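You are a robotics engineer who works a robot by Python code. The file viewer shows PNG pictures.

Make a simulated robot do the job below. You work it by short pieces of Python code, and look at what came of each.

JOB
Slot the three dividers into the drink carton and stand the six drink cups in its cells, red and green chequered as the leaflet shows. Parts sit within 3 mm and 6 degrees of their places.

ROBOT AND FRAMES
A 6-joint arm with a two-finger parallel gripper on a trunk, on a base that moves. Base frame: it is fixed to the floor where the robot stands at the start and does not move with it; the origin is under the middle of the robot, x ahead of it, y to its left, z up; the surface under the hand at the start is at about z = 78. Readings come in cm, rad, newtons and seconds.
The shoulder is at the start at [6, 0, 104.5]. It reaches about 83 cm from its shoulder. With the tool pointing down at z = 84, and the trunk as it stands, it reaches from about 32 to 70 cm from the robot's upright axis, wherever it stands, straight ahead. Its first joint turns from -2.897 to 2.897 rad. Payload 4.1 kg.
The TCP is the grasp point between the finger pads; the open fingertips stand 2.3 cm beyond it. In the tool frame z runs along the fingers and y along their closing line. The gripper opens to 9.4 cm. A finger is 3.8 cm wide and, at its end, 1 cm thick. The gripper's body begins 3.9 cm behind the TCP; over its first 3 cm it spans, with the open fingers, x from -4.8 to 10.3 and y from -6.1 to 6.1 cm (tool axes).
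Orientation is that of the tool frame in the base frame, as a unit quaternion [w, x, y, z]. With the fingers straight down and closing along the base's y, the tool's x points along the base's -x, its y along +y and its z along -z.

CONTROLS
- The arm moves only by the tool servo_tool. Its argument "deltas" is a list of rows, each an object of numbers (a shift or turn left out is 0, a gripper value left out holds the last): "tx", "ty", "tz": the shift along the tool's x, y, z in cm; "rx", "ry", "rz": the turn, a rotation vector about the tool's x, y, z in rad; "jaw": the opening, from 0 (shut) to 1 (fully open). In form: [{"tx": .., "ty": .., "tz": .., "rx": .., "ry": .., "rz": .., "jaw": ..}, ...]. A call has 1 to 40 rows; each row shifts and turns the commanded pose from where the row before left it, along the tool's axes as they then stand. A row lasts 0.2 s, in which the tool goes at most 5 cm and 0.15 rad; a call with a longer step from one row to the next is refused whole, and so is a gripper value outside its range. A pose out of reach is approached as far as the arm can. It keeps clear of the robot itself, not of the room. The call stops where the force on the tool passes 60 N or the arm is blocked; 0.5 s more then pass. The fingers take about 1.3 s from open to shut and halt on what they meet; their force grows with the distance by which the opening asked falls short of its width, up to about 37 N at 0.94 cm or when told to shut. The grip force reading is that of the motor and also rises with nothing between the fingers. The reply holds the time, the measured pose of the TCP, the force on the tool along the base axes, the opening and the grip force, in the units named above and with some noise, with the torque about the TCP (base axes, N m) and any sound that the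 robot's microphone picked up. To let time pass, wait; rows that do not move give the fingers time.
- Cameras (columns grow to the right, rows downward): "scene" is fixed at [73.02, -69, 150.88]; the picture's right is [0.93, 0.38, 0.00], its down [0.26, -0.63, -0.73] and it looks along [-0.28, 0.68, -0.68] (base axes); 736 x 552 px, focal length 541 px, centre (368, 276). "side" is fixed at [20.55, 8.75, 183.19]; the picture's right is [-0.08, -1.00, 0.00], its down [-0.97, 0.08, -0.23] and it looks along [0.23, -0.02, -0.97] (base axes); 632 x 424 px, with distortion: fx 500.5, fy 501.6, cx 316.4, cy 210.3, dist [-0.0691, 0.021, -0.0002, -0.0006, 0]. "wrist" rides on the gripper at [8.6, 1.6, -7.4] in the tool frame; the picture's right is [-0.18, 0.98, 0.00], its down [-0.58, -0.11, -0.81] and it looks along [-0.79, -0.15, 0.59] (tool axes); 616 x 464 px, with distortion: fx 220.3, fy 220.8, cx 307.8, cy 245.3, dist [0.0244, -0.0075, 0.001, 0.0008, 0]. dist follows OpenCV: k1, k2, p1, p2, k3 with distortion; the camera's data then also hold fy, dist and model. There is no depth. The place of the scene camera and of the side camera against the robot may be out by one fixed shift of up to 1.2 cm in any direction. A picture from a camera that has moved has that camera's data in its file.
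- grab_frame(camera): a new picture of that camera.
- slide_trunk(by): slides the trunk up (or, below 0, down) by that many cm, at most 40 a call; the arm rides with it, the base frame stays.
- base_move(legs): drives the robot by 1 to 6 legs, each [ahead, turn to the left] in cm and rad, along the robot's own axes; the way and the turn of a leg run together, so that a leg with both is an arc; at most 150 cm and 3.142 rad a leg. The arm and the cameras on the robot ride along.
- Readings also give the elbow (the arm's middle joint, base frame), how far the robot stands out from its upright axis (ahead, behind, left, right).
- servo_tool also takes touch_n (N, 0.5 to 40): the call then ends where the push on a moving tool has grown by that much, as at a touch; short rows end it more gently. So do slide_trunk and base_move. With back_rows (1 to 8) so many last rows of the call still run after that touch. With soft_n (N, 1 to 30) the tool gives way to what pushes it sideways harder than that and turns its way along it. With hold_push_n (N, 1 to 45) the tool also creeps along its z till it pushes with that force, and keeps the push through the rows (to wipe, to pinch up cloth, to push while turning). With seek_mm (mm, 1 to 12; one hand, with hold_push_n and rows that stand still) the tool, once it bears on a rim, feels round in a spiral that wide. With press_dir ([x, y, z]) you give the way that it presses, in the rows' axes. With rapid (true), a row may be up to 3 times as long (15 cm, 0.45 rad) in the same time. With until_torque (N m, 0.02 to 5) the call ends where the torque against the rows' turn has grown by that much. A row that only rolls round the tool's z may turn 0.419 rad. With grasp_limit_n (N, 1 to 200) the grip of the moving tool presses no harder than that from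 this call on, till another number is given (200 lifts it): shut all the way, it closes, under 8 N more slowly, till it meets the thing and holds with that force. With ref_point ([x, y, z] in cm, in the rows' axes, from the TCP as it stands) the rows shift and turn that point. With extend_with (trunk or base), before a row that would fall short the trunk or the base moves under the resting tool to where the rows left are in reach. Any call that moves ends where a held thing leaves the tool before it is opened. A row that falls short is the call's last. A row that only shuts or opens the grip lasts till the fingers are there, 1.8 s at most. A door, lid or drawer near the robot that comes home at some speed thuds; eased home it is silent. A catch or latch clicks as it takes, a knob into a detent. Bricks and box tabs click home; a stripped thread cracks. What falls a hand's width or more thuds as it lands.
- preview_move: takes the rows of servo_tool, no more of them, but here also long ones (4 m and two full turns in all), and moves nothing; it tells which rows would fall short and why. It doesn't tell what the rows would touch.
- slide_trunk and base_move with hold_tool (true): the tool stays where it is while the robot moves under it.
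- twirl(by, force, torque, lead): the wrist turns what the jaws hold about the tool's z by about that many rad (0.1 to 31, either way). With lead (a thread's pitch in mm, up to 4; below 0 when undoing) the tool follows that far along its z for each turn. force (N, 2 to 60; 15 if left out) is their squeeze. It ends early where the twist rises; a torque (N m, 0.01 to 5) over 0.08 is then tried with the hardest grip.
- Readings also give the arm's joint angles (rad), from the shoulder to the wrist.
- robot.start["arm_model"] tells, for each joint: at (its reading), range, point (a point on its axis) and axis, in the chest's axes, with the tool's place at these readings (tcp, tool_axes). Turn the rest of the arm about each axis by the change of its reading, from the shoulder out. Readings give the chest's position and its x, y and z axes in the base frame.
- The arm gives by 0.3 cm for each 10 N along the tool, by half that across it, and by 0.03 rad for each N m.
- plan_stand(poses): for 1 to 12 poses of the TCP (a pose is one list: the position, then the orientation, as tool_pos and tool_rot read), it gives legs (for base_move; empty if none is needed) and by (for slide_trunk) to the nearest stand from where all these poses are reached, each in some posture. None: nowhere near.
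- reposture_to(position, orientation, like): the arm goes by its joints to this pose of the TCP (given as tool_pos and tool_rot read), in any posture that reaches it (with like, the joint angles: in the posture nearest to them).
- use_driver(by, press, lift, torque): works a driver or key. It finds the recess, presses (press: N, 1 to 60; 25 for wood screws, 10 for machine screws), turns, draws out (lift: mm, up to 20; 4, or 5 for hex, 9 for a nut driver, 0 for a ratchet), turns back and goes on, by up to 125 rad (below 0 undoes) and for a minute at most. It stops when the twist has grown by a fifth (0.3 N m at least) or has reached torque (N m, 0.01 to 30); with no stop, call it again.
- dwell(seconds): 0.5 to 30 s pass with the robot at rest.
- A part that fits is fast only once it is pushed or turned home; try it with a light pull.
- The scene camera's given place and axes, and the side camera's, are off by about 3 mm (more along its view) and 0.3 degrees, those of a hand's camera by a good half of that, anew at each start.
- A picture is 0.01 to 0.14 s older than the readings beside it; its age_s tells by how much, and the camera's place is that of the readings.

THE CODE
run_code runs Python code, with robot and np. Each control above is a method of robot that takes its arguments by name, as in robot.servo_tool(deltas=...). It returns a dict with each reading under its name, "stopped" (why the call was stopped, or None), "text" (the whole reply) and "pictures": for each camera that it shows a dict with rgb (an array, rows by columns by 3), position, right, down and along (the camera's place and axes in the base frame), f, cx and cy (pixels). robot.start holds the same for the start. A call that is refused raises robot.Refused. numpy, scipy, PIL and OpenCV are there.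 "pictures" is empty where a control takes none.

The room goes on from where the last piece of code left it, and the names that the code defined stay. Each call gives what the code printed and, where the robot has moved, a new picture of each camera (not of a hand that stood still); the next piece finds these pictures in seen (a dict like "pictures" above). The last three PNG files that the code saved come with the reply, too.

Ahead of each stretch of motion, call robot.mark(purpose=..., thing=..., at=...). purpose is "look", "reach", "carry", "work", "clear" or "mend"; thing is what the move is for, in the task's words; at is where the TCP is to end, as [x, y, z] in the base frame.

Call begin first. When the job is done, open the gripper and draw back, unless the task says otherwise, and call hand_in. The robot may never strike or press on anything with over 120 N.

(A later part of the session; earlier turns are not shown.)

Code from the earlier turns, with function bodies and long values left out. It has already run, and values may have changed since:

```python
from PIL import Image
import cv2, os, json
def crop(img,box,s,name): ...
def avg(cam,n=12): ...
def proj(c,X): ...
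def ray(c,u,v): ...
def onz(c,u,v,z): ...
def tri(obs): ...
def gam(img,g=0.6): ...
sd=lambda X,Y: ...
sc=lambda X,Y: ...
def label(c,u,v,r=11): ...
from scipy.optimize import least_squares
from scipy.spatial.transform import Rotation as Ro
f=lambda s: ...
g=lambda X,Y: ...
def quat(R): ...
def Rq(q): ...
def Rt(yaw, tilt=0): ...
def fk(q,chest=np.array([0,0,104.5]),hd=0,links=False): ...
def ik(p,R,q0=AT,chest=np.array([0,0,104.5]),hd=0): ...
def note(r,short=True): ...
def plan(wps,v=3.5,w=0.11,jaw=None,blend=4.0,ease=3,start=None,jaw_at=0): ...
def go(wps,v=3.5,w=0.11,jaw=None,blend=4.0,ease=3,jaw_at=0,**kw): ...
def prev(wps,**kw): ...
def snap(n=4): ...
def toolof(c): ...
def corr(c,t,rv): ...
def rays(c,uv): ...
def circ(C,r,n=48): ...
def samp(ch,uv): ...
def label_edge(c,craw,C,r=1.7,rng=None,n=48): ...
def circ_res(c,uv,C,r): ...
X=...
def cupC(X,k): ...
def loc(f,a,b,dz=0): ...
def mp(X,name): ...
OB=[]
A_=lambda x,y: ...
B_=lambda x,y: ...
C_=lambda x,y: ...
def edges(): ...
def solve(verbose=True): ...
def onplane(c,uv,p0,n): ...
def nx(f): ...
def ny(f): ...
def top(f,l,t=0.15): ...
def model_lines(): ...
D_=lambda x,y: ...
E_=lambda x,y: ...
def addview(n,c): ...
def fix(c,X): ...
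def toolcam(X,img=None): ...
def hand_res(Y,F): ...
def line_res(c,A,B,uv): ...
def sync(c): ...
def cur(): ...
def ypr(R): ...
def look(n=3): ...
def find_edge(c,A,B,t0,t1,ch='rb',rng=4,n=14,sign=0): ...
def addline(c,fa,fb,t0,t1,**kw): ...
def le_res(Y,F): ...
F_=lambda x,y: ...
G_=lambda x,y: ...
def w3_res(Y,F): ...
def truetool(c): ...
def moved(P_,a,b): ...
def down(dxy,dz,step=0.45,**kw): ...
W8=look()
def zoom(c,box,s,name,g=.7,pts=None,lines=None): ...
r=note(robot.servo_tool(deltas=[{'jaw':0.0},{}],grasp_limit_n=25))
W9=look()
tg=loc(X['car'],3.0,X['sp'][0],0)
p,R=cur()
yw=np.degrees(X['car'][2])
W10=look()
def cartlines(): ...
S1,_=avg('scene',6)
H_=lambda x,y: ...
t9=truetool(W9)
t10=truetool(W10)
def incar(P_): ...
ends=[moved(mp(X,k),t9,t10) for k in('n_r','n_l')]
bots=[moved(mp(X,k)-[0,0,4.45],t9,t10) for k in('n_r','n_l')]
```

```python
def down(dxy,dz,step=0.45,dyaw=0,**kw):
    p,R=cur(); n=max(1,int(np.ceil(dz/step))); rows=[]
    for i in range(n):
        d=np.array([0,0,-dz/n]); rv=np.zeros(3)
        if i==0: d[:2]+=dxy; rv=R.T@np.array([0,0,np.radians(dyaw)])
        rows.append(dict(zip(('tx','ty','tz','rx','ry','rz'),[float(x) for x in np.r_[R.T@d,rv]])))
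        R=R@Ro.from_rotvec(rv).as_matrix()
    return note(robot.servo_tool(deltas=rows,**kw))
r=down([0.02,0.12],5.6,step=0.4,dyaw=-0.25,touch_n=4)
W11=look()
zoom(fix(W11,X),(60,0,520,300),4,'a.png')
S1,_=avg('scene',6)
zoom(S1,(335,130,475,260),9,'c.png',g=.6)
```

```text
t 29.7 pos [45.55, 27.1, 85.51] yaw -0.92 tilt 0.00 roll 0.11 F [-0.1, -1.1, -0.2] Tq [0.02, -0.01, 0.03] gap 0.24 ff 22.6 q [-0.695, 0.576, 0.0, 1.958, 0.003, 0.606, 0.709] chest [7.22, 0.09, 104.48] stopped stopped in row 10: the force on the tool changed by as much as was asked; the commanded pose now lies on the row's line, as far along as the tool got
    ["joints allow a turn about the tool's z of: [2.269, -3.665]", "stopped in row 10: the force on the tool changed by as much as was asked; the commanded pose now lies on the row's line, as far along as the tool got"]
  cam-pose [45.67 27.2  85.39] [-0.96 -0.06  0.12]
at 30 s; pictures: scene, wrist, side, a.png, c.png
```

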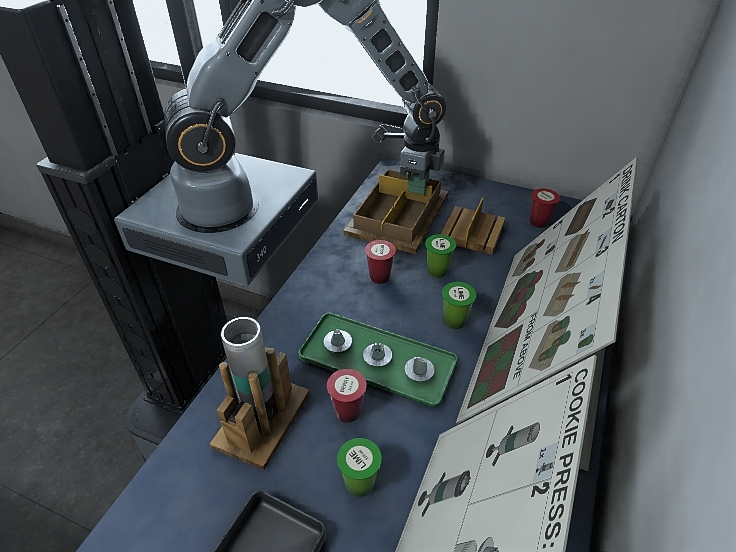

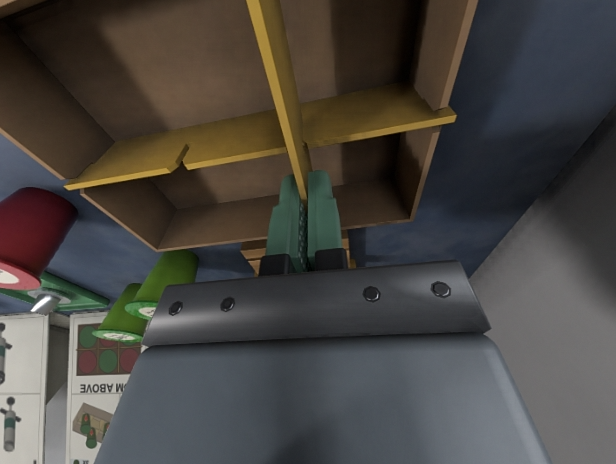

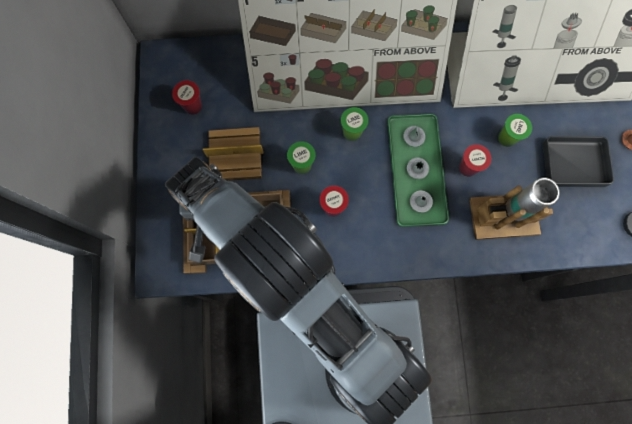

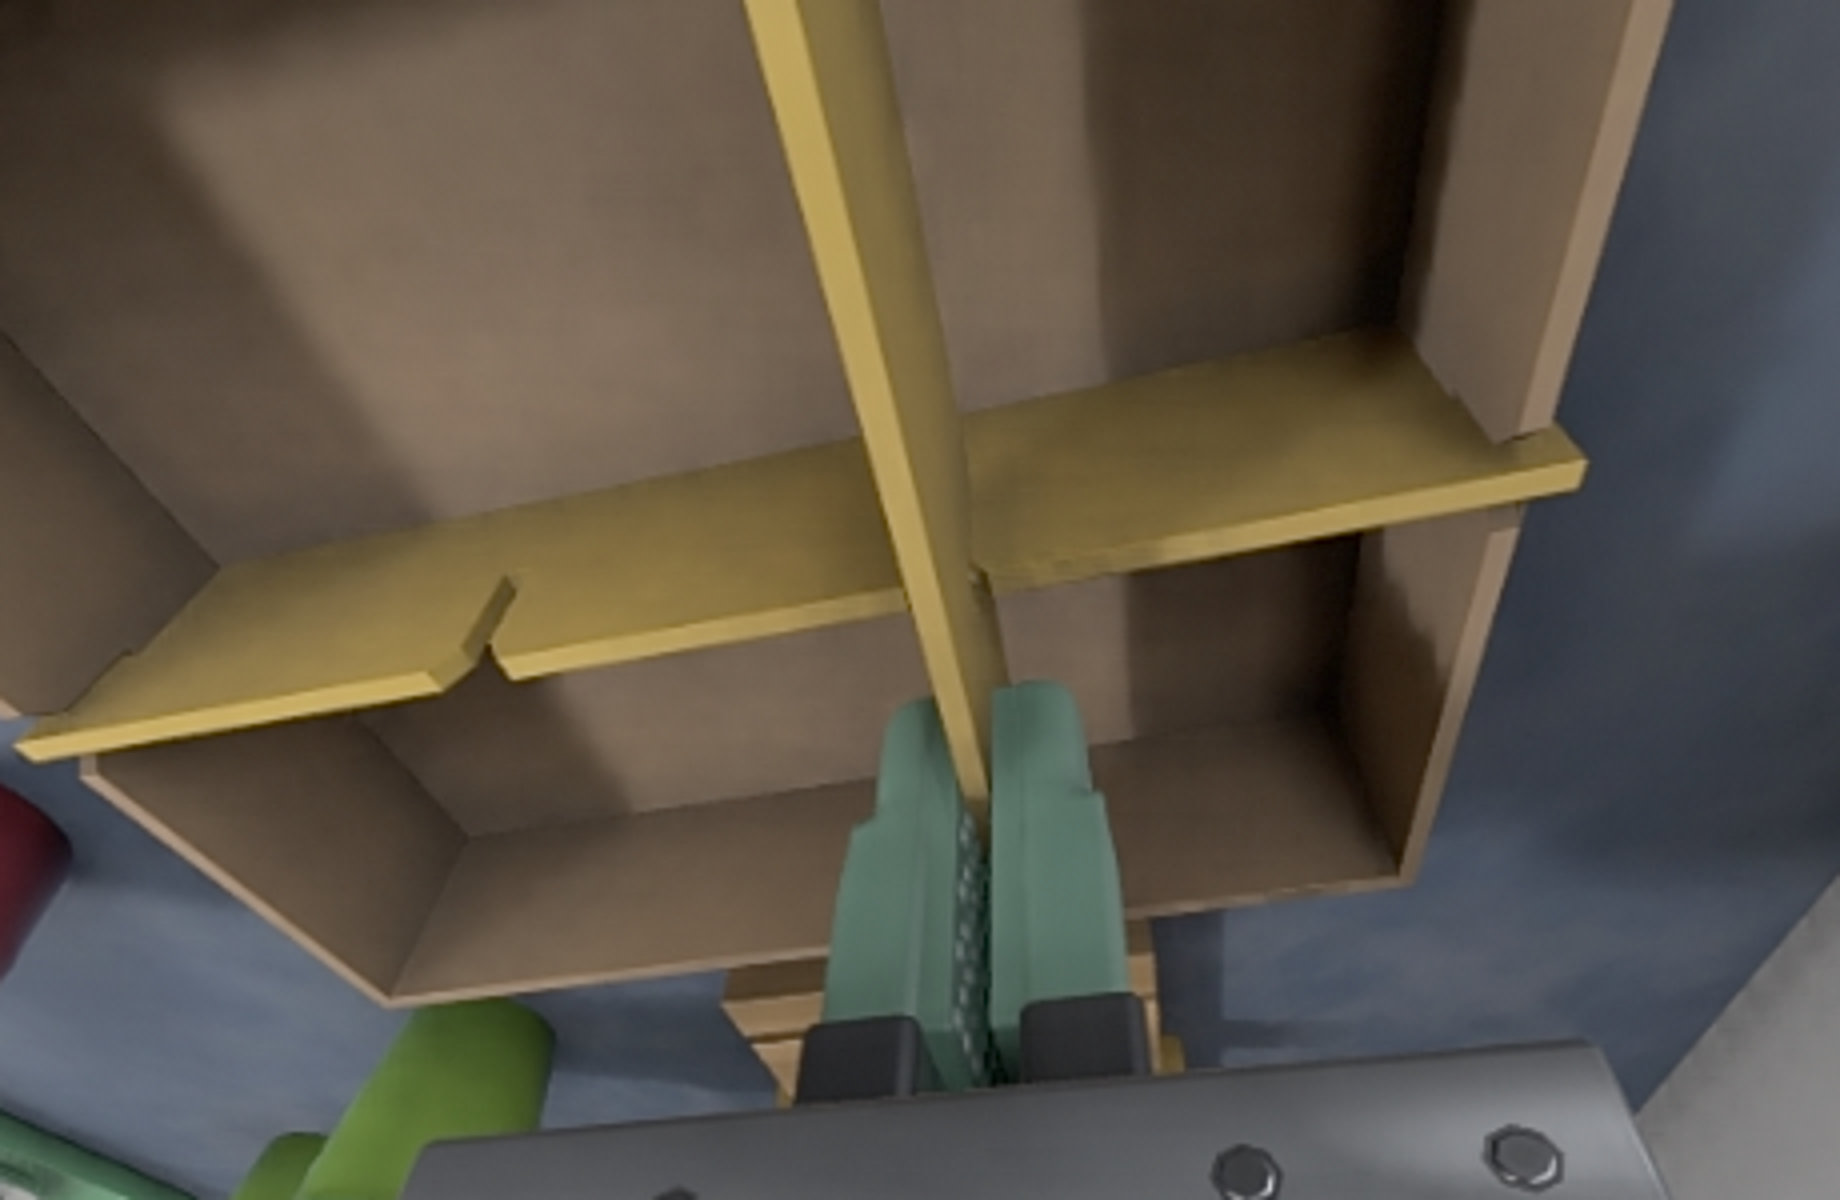

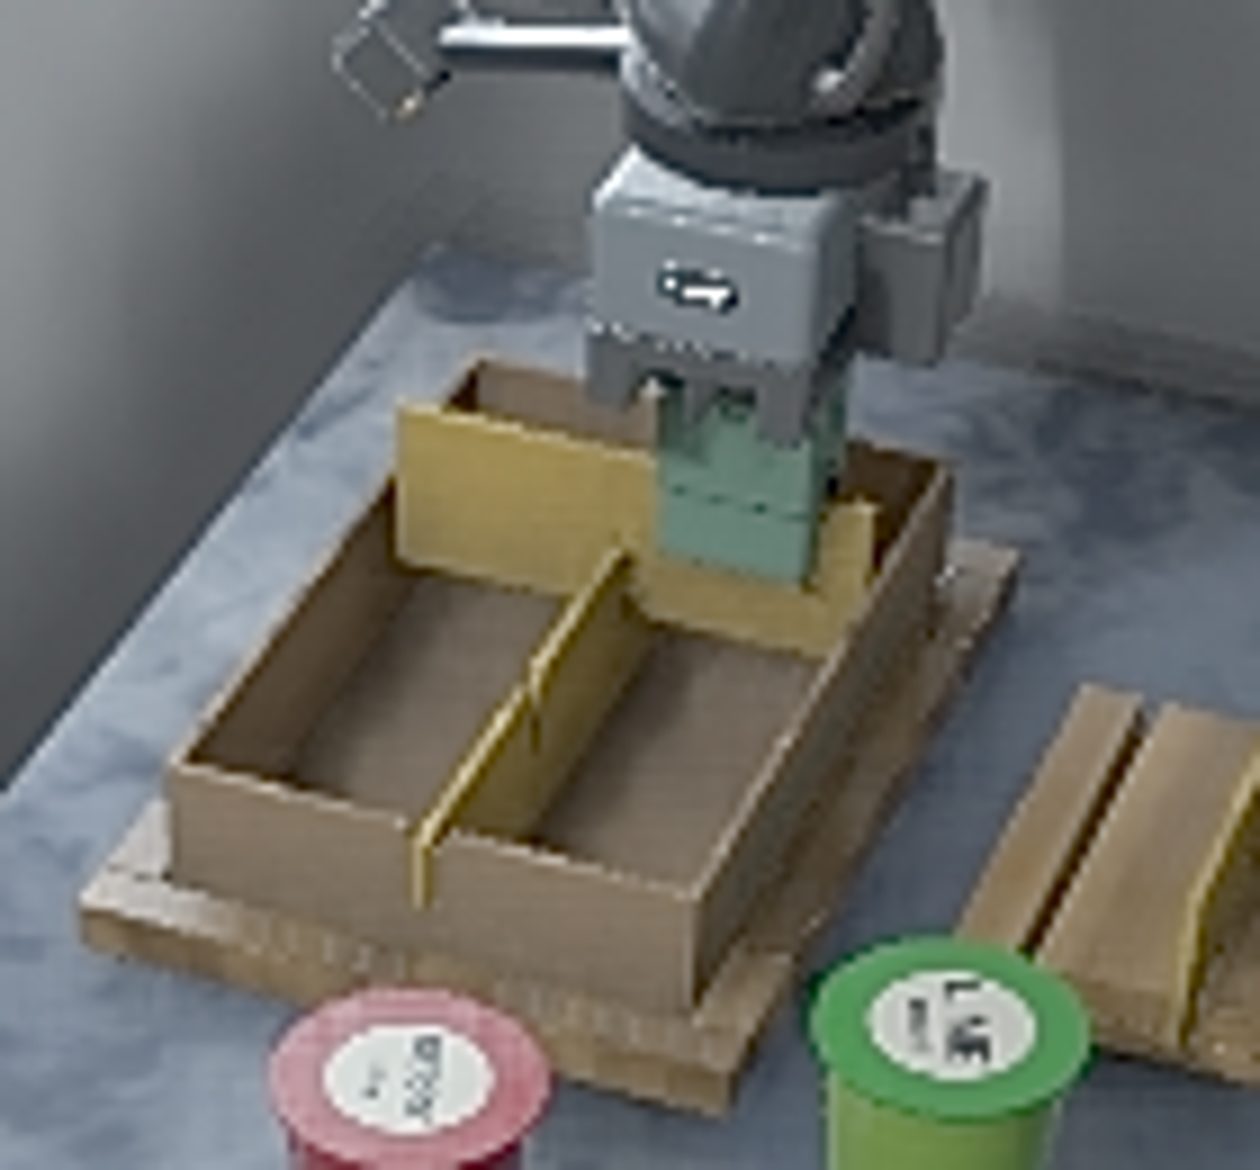

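```python
def fitcar(c,obs,x0=None,lines=()):
    """carton x,y,yaw (+ camera height) from one wrist view"""
    cf=fix(c,X)
    def res(v):
        Y=dict(X);Y['car']=np.r_[v[:3],X['car'][3]+v[3]]
        r=[(proj(cf,(mp(Y,k) if isinstance(k,str) else loc(Y['car'],*k)))[0]-uv) for k,uv in obs]
        r+=[line_res(cf,mp(Y,a),mp(Y,b),e)/2 for a,b,e in lines]
        return np.r_[np.concatenate(r),v[3]/0.1]
    s=least_squares(res,np.r_[X['car'][:3],0],loss='soft_l1');print('car',np.round(s.x,4).tolist(),np.round(s.fun[:2*len(obs)],1))
    return np.r_[s.x[:3],X['car'][3]+s.x[3]]
car11=fitcar(W11,[('c_fr',H_(385,1008)),('c_fl',H_(1413,884)),('i_fl',H_(1398,874))],lines=[('c_fl','c_nl',find_edge(W11,mp(X,'c_fl'),mp(X,'c_nl'),.58,.9,rng=4))])
w=fix(W11,X)
def incar(P_,car=None):
    car=X['car'] if car is None else car
    d=np.array(P_)-loc(car,0,0); return np.array([d@nx(car),d@ny(car),d[2]])
for nm,uv in [('Lend r',(26,753)),('Lend l',(1582,476)),('slot r a',(433,684)),('slot r b',(511,668)),('slot l b',(992,580)),('short',(772,0)),('short',(975,790))]:
    z=car11[3] if nm!='short' else truetool(W11)[0][2]-0.42
    print(nm,incar(onplane(w,H_(*uv),[0,0,z],np.array([0,0,1.])),car11))
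t11=truetool(W11)
print([incar(moved(mp(X,k),t9,t11),car11) for k in('n_r','n_l')])
r=note(robot.dwell(seconds=0.5)) if False else None
zoom(W11,(270,110,330,180),16,'a.png')
```

```text
car [42.5309, 23.8508, -0.0136, -0.0683] [-0.3  0.1  0.3  0.1  0.2  0.2]
Lend r [  0.01 -10.02   0.  ]
Lend l [ 0.07 10.24  0.  ]
slot r a [ 0.04 -3.65  0.  ]
slot r b [ 0.01 -2.5   0.  ]
slot l b [-0.01  3.83  0.  ]
short [-4.97  3.43  2.12]
short [1.29 3.38 2.12]
[array([-6.12,  3.35,  2.09]), array([6.2 , 3.31, 2.14])]
at 30 s; pictures: a.png
```

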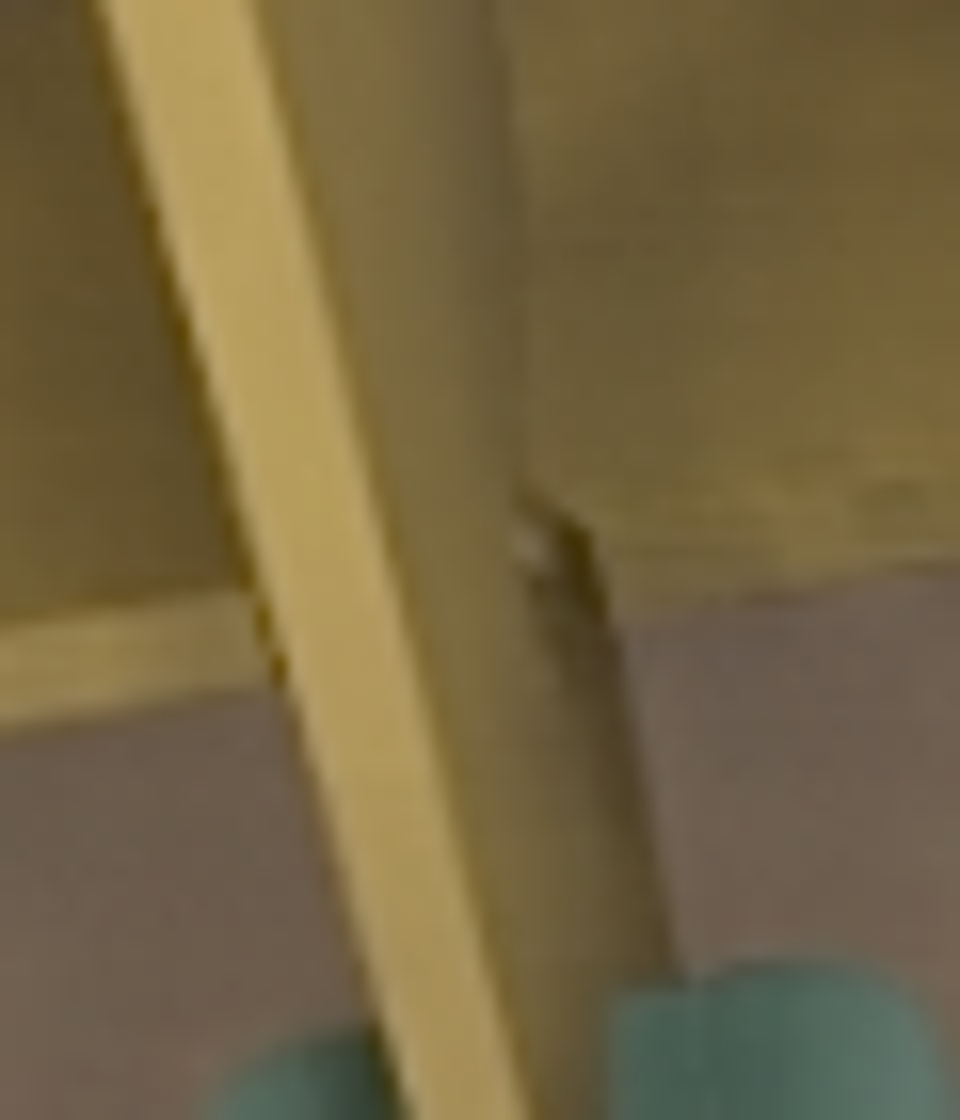

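```python
robot.mark(purpose='work',thing='first short divider',at=[45.45,27.08,83.3])
r=down([-0.12,-0.08],2.5,step=0.3,touch_n=7)
W12=look()
zoom(fix(W12,X),(40,0,500,300),4,'a.png')
S1,_=avg('scene',6)
zoom(S1,(335,130,475,260),9,'c.png',g=.6)
```

```text
t 31.9 pos [45.36, 27.09, 83.11] yaw -0.80 tilt 0.23 roll 0.23 F [0.1, -0.2, 5.7] Tq [-0.04, 0.36, 0.09] gap 0.24 ff 22.6 q [-0.695, 0.63, 0.0, 1.957, 0.009, 0.555, 0.703] chest [7.19, 0.06, 104.5] stopped None
    ["joints allow a turn about the tool's z of: [2.269, -3.665]"]
  cam-pose [45.22 27.17 83.19] [-0.93  0.21  0.09]
at 32 s; pictures: scene, wrist, side, a.png, c.png
```

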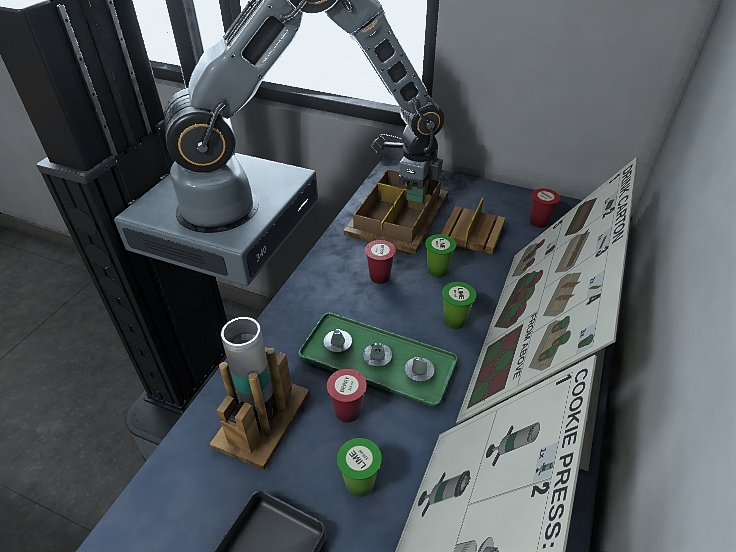

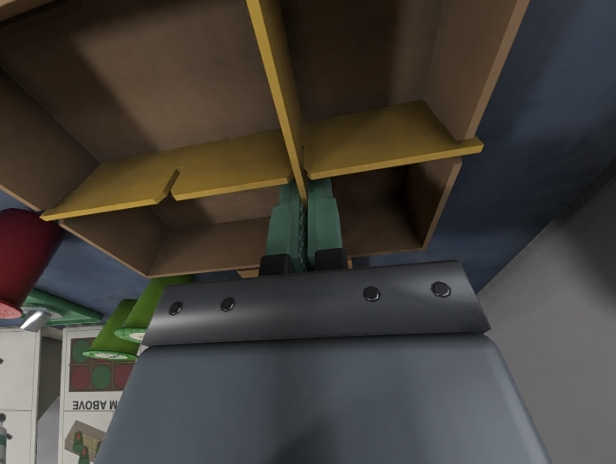

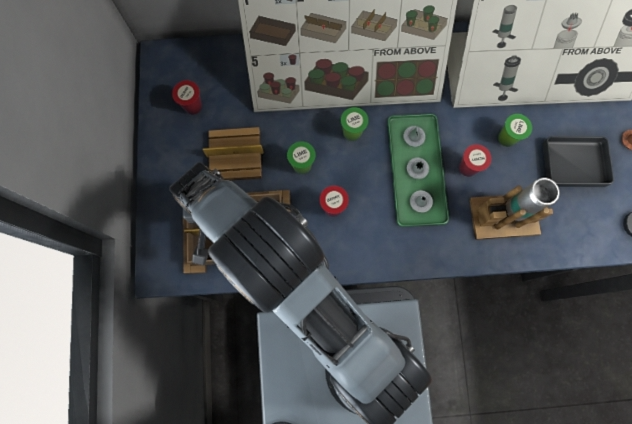

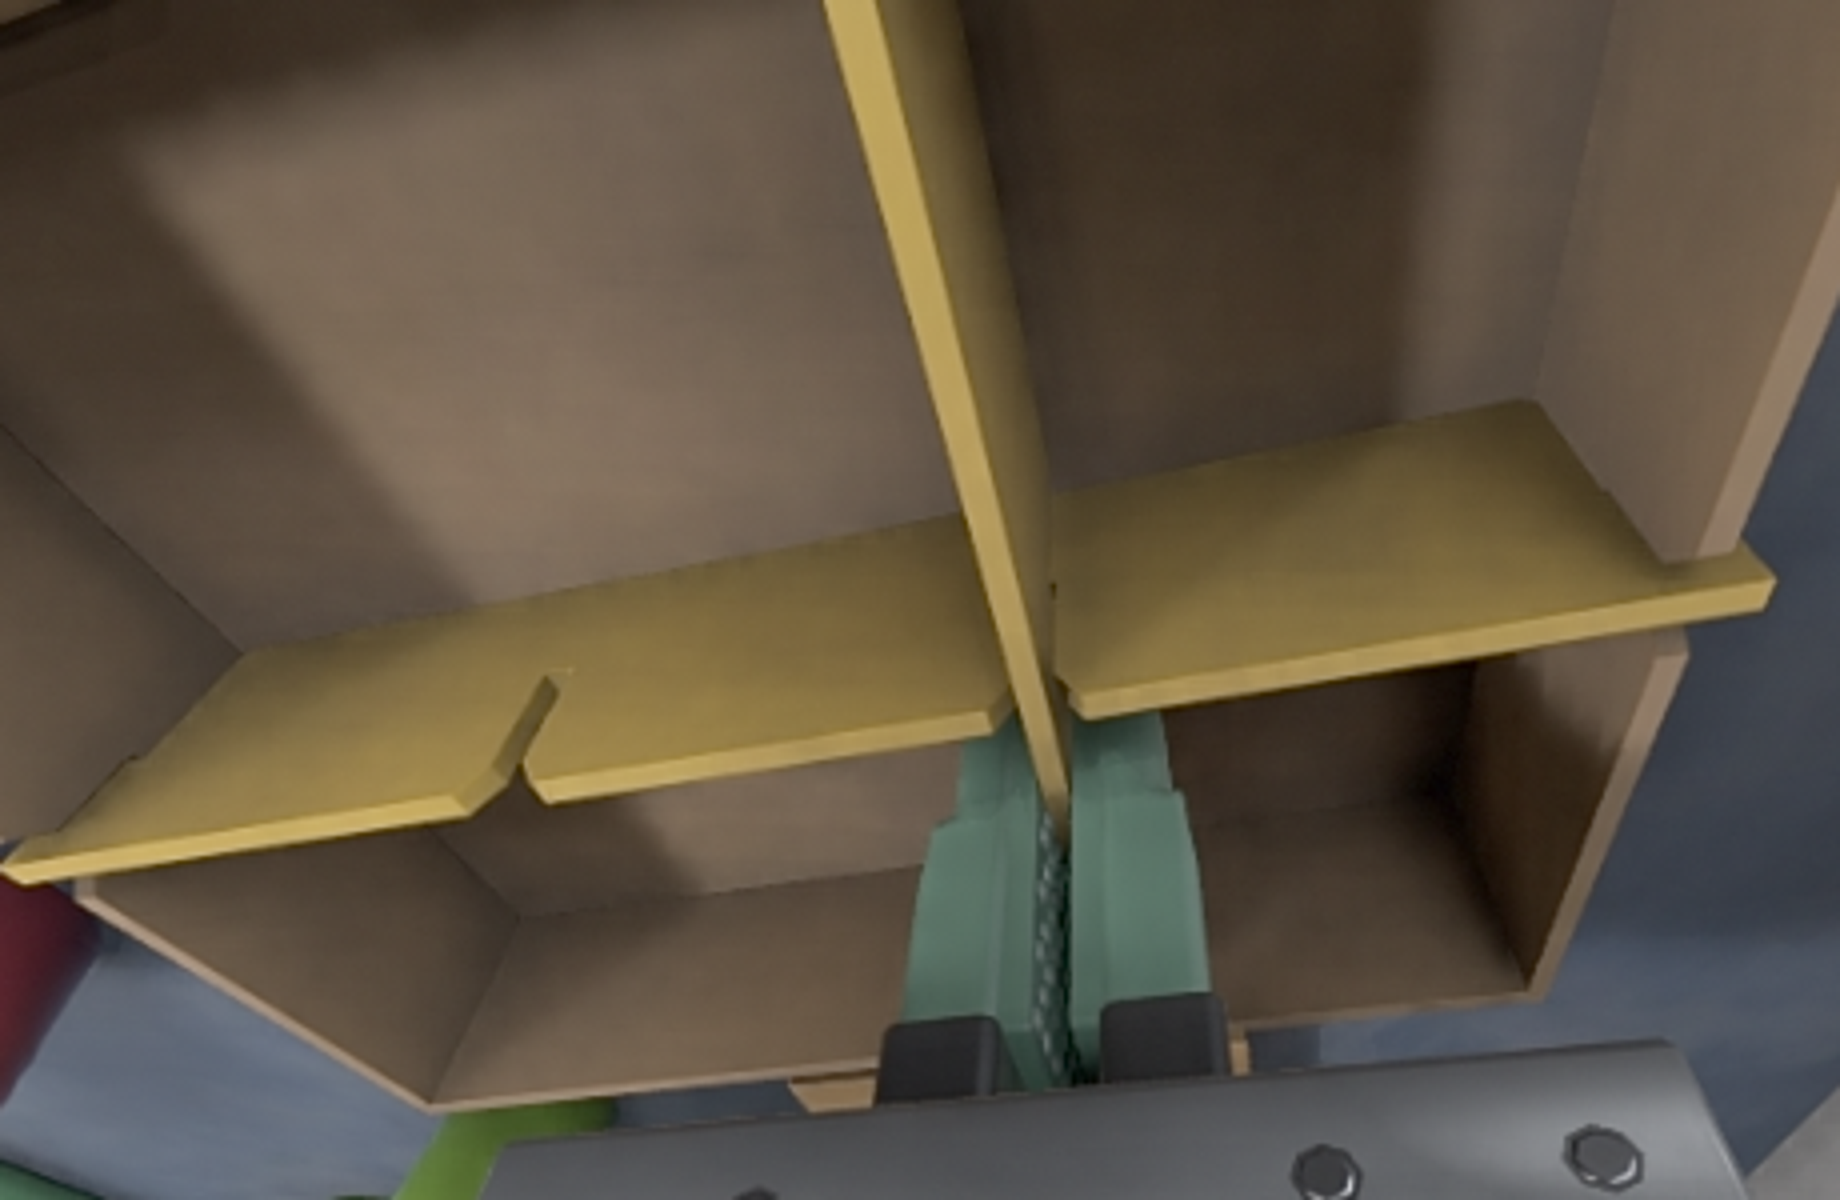

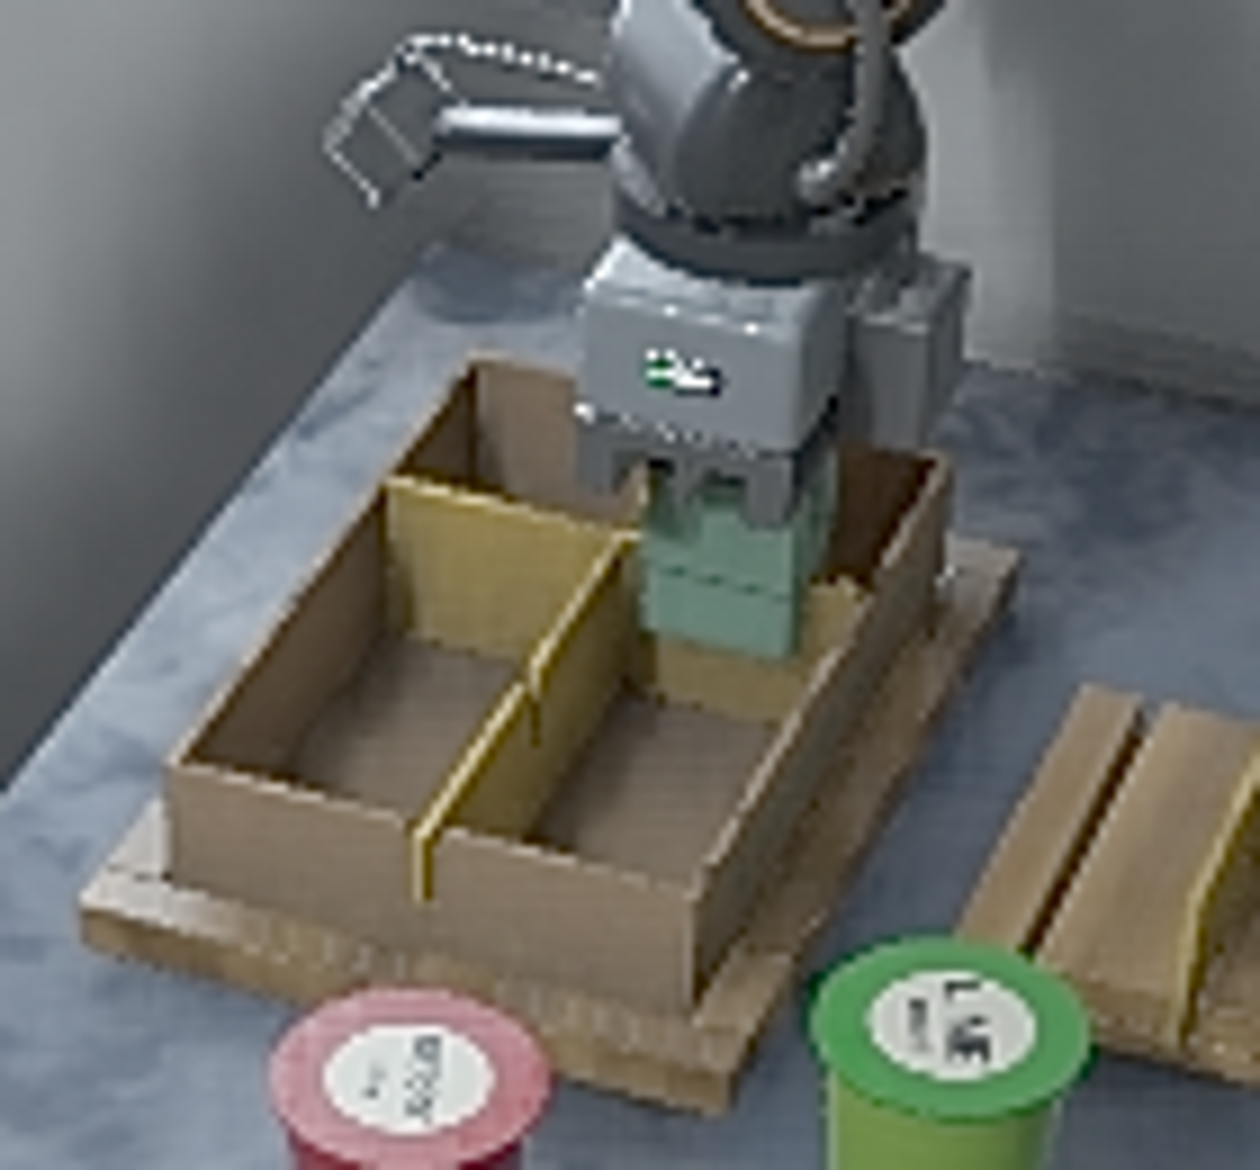

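```python
robot.mark(purpose='clear',thing='first short divider',at=[45.35,27.1,88.5])
note(robot.servo_tool(deltas=[{'jaw':0.25}]))
g2=loc(X['m'],0,3.0,0.1)
robot.mark(purpose='reach',thing='second short divider',at=[float(v) for v in g2])
yw=90+np.degrees(X['m'][2])
p,R=cur()
go([([p[0],p[1],88.5],Rt(-0.8)),([g2[0],g2[1],89],Rt(yw)),(g2,Rt(yw))],v=2.8,w=0.13,blend=[1.5,1.5,0])
W13=look();print(g2)
zoom(fix(W13,X),(150,0,616,300),4,'a.png',lines=[top(X['m'],X['dl'][1])]+cartlines())
```

```text
t 33.1 pos [45.36, 27.13, 83.1] yaw -0.80 tilt 0.23 roll 0.11 F [0.3, 0.8, -0.3] Tq [-0.05, 0.0, 0.03] gap 2.32 ff 0.0 q [-0.696, 0.63, 0.0, 1.957, 0.009, 0.555, 0.705] chest [7.22, 0.08, 104.48] stopped None
    ['mean force: [0.31, -0.09, 0.38]', "joints allow a turn about the tool's z of: [2.269, -3.665]"]
t 37.4 pos [59.31, 26.5, 83.43] yaw 89.35 tilt -0.08 roll 0.08 F [0.3, -0.8, 0.4] Tq [-0.02, 0.01, 0.0] gap 2.32 ff 0.1 q [-0.518, 0.88, 0.0, 1.449, 0.003, 0.815, -1.044] chest [7.21, 0.07, 104.48] stopped None
    ["joints allow a turn about the tool's z of: [4.014, -1.92]"]
  cam-pose [59.38 26.59 83.48] [89.33 -0.13  0.13]
[59.38 26.7  83.5 ]
at 37 s; pictures: scene, wrist, side, a.png
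```

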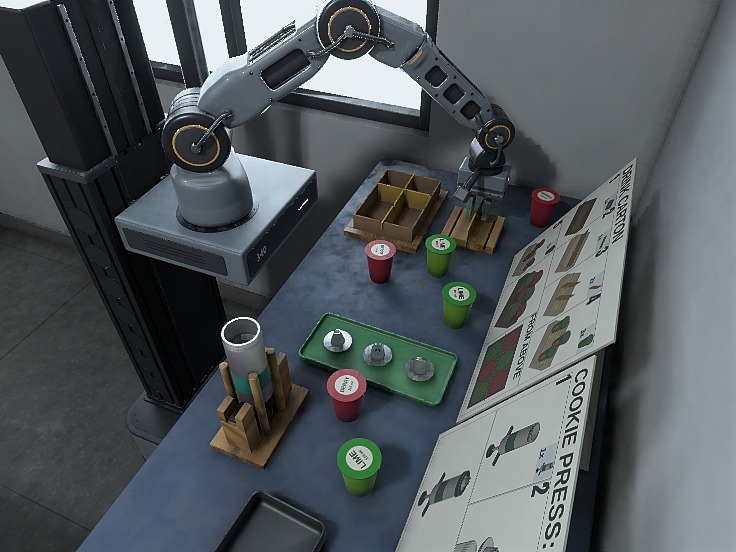

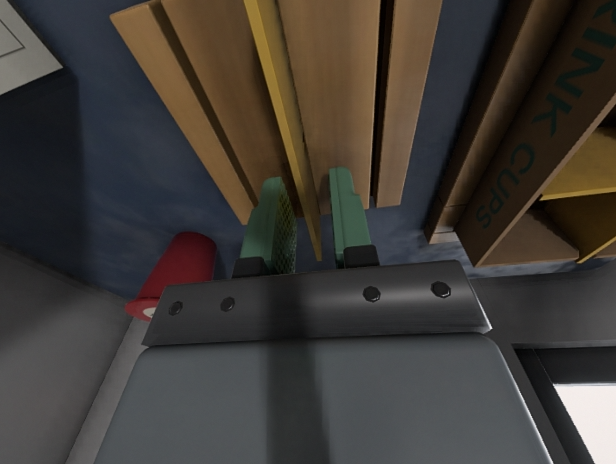

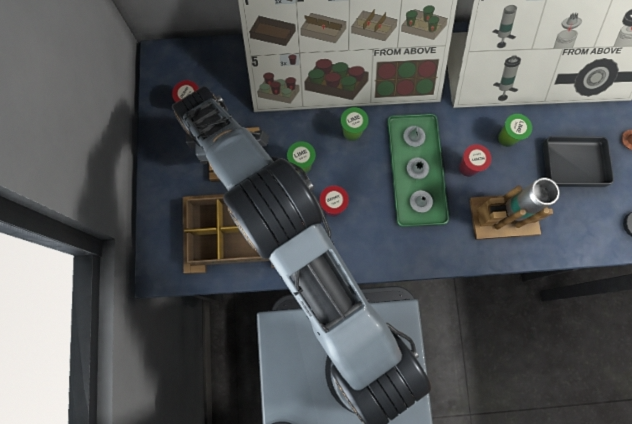

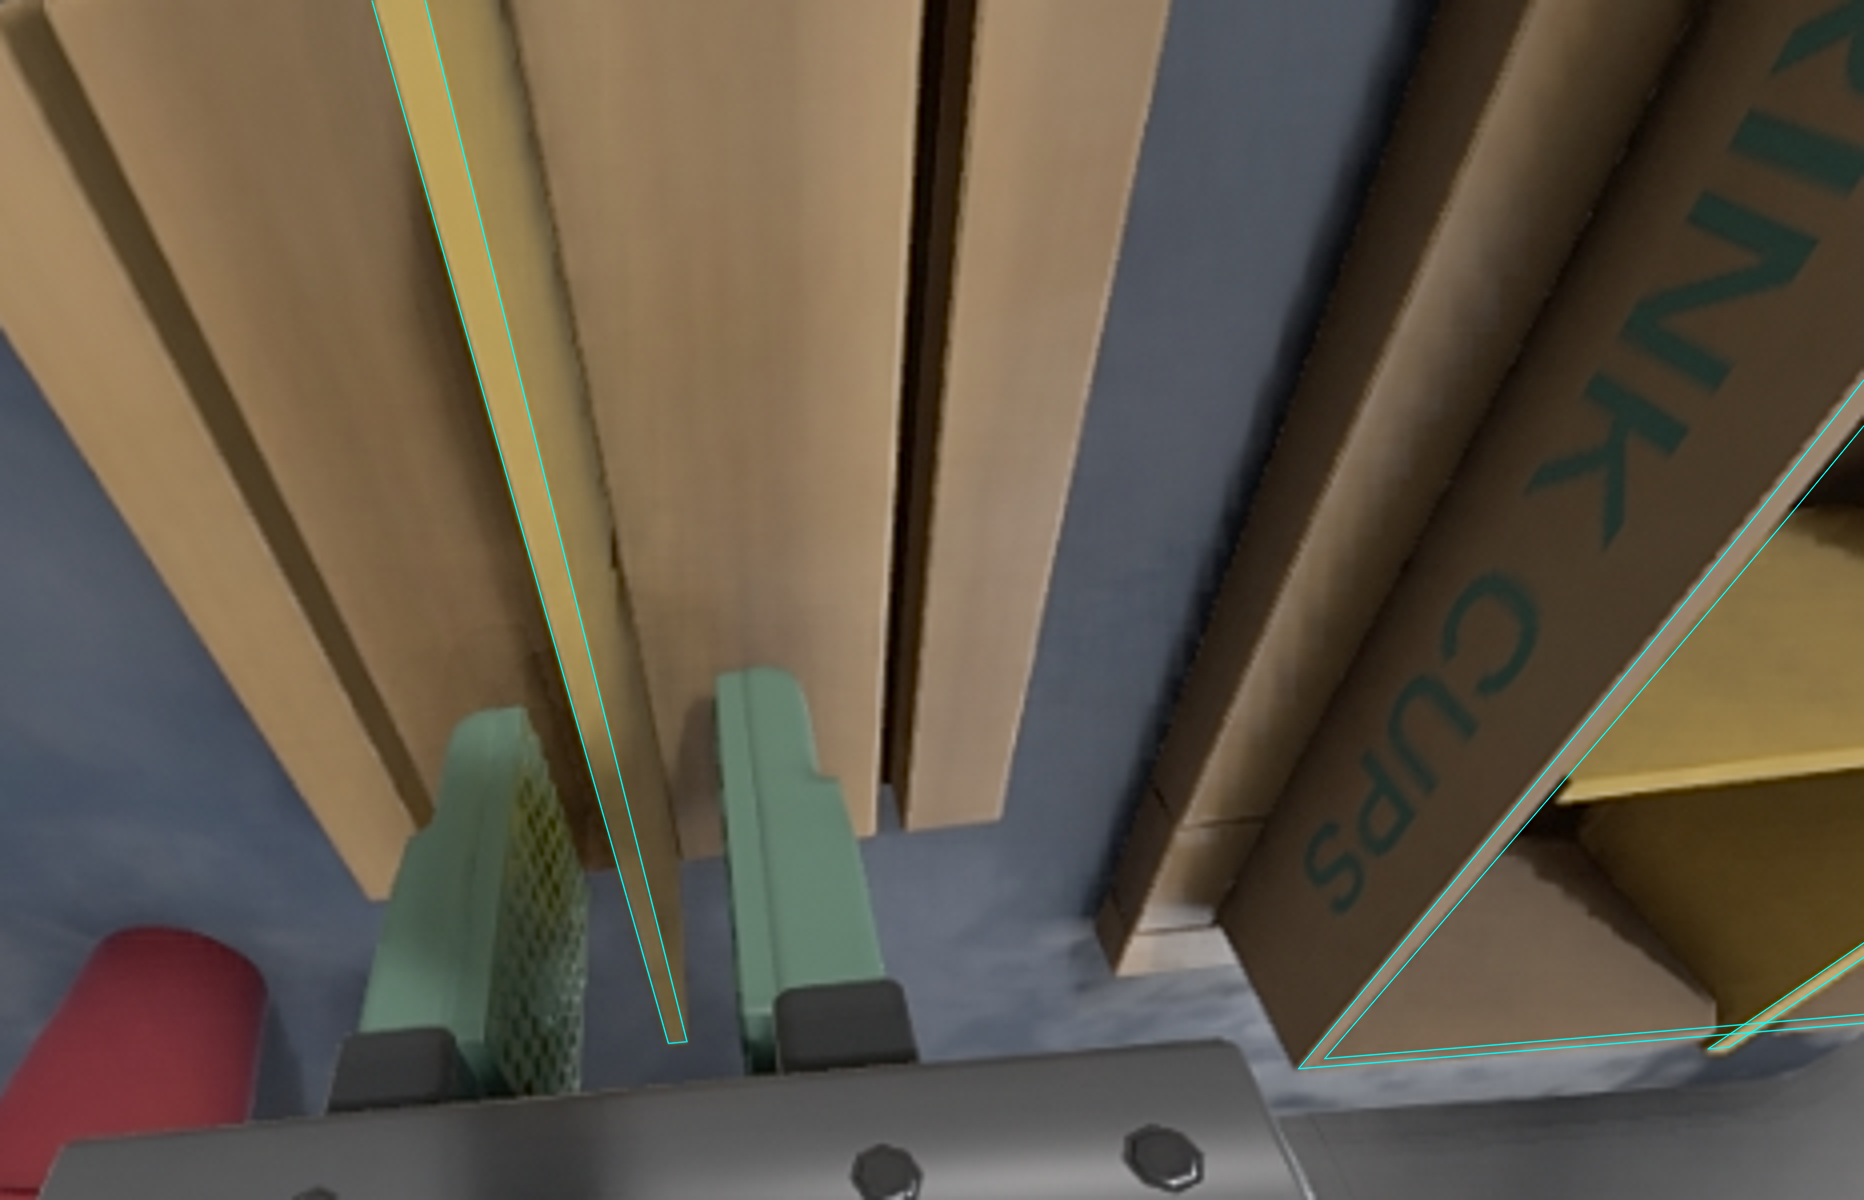

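```python
r=note(robot.servo_tool(deltas=[{'jaw':0.0},{}],grasp_limit_n=25))
W14=look()
assert 0.1<r['finger_gap']<0.4
tg=loc(X['car'],2.9,-3.1,0)
robot.mark(purpose='carry',thing='second short divider',at=[float(tg[0]),float(tg[1]),83.0])
p,R=cur(); yw=np.degrees(X['car'][2])-0.1
go([([p[0],p[1],90.0],R),([tg[0],tg[1],90.5],Rt(yw)),([tg[0],tg[1],88.4],Rt(yw))],v=2.8,w=0.13,blend=[1.2,1.5,0])
W15=look();print(tg)
zoom(fix(W15,X),(120,0,580,300),4,'a.png',lines=cartlines())
S1,_=avg('scene',6)
```

```text
t 38.9 pos [59.33, 26.55, 83.38] yaw 89.51 tilt 0.00 roll 0.16 F [0.4, 0.1, 0.2] Tq [0.0, 0.0, -0.04] gap 0.2 ff 36.8 q [-0.518, 0.881, 0.0, 1.447, 0.003, 0.815, -1.042] chest [7.22, 0.08, 104.48] stopped None
    ['mean force: [0.09, 0.03, 0.09]', "joints allow a turn about the tool's z of: [4.014, -1.92]"]
  cam-pose [59.38 26.63 83.42] [89.33 -0.1   0.13]
t 43.2 pos [45.07, 20.72, 88.21] yaw -1.26 tilt -0.46 roll -0.22 F [-0.2, 0.2, 0.1] Tq [-0.01, -0.01, -0.05] gap 0.21 ff 22.7 q [-0.576, 0.414, 0.0, 2.124, -0.012, 0.599, 0.606] chest [7.21, 0.07, 104.48] stopped None
    ["joints allow a turn about the tool's z of: [2.269, -3.491]"]
  cam-pose [45.14 20.75 88.31] [-1.13 -0.37 -0.22]
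[45.18 20.74 82.92]
at 43 s; pictures: scene, wrist, side, a.png
```

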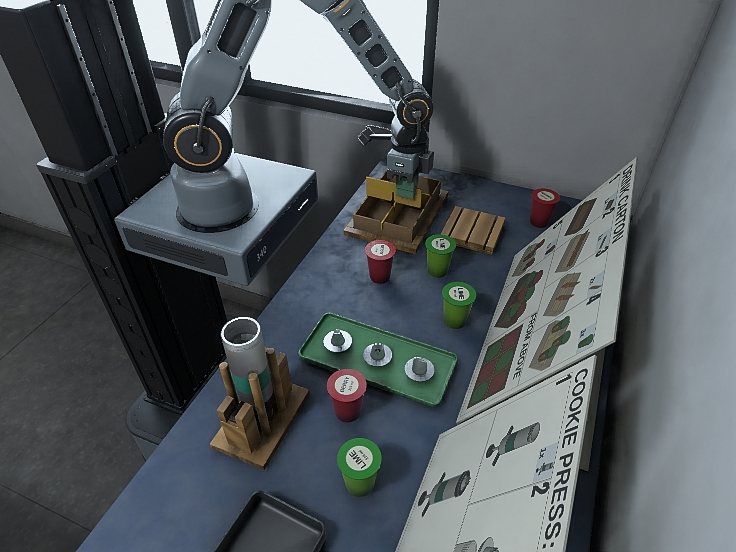

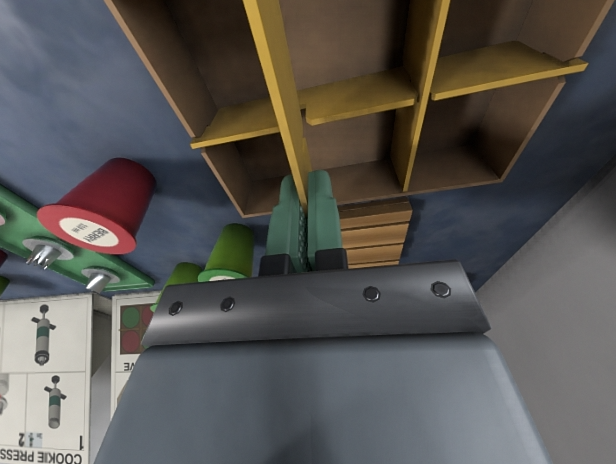

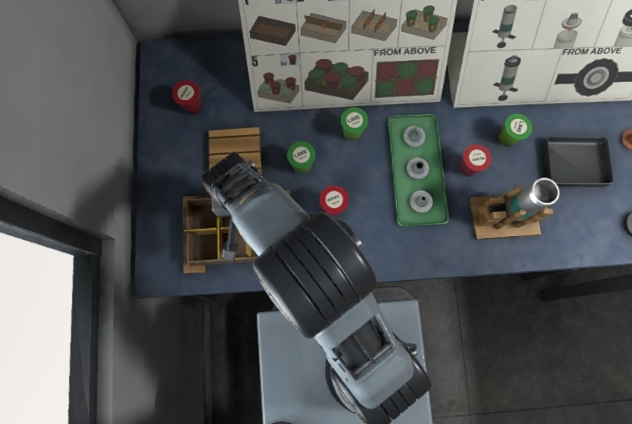

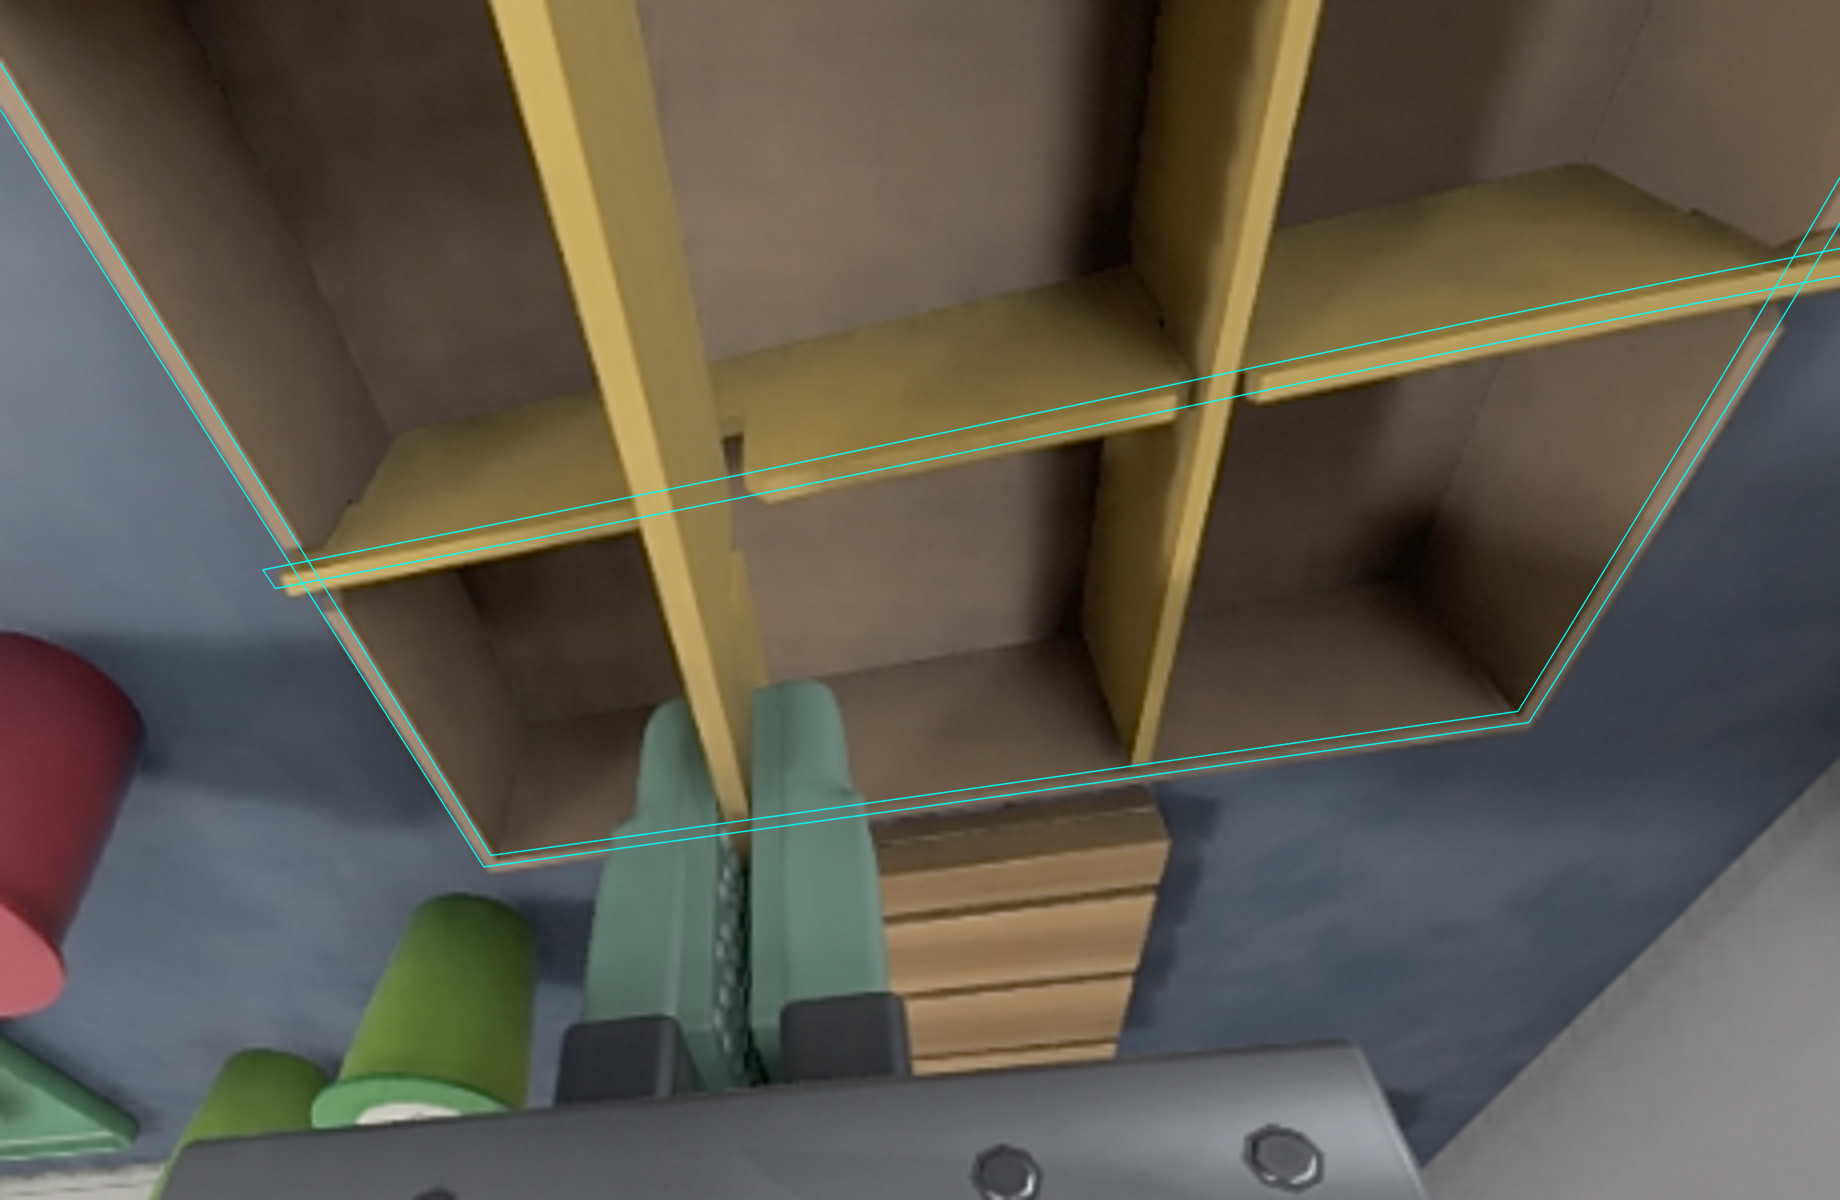

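```python
I_=lambda x,y:(120+x/4,y/4)
def ledges(c,specs): return [(a,b,find_edge(c,mp(X,a),mp(X,b),t0,t1,**kw)) for a,b,t0,t1,kw in specs]
car15=fitcar(W15,[('c_fr',I_(487,873)),('c_fl',I_(1528,728)),('i_fl',I_(1517,716))],lines=ledges(W15,[('c_fr','c_nr',.05,.42,{}),('c_fr','c_nr',.58,.9,{}),('c_fl','c_nl',.05,.4,dict(rng=3)),('c_fl','c_fr',.03,.35,dict(rng=3))]))
w=fix(W15,X);t14=truetool(W14);t15=truetool(W15);t13=truetool(W13)
for nm,uv in [('Lend r',(285,587)),('slot r b',(770,491)),('slot l a',(1175,407)),('slot l b',(1258,390)),('short1',(1302,0)),('short1',(1141,762)),('short2',(520,0)),('short2',(735,800))]:
    z=car15[3] if nm!='short2' else t15[0][2]-0.05
    print(nm,incar(onplane(w,I_(*uv),[0,0,z],np.array([0,0,1.])),car15))
print(t13[0],t14[0],t15[0])
print([incar(moved(mp(X,k)-[0,0,dz],t14,t15),car15) for dz in(0,4.45) for k in('m_r','m_l')])
ends=[moved(mp(X,k),t14,t15) for k in('m_r','m_l')]; bots=[moved(mp(X,k)-[0,0,4.45],t14,t15) for k in('m_r','m_l')]
zoom(fix(S1,X),(360,165,435,215),20,'c.png',g=.6,lines=[[ends[0],ends[1],bots[1],bots[0],ends[0]]]+cartlines()[:2])
```

```text
car [42.4504, 23.9193, -0.0126, 0.0271] [ 0.3 -0.3  0.2  0.2  0.3  0.5]
Lend r [  0.02 -10.07   0.  ]
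slot r b [ 0.   -2.53  0.  ]
slot l a [-0.01  2.79  0.  ]
slot l b [-0.01  3.78  0.  ]
short1 [-3.5  3.3  0. ]
short1 [6.  3.3 0. ]
short2 [-5.37 -3.06  5.32]
short2 [ 0.75 -3.09  5.32]
[59.38 26.59 83.48] [59.38 26.63 83.42] [45.14 20.75 88.31]
[array([-6.36, -3.06,  5.3 ]), array([ 5.96, -3.16,  5.36]), array([-6.34, -3.09,  0.85]), array([ 5.98, -3.19,  0.91])]
at 43 s; pictures: c.png
```

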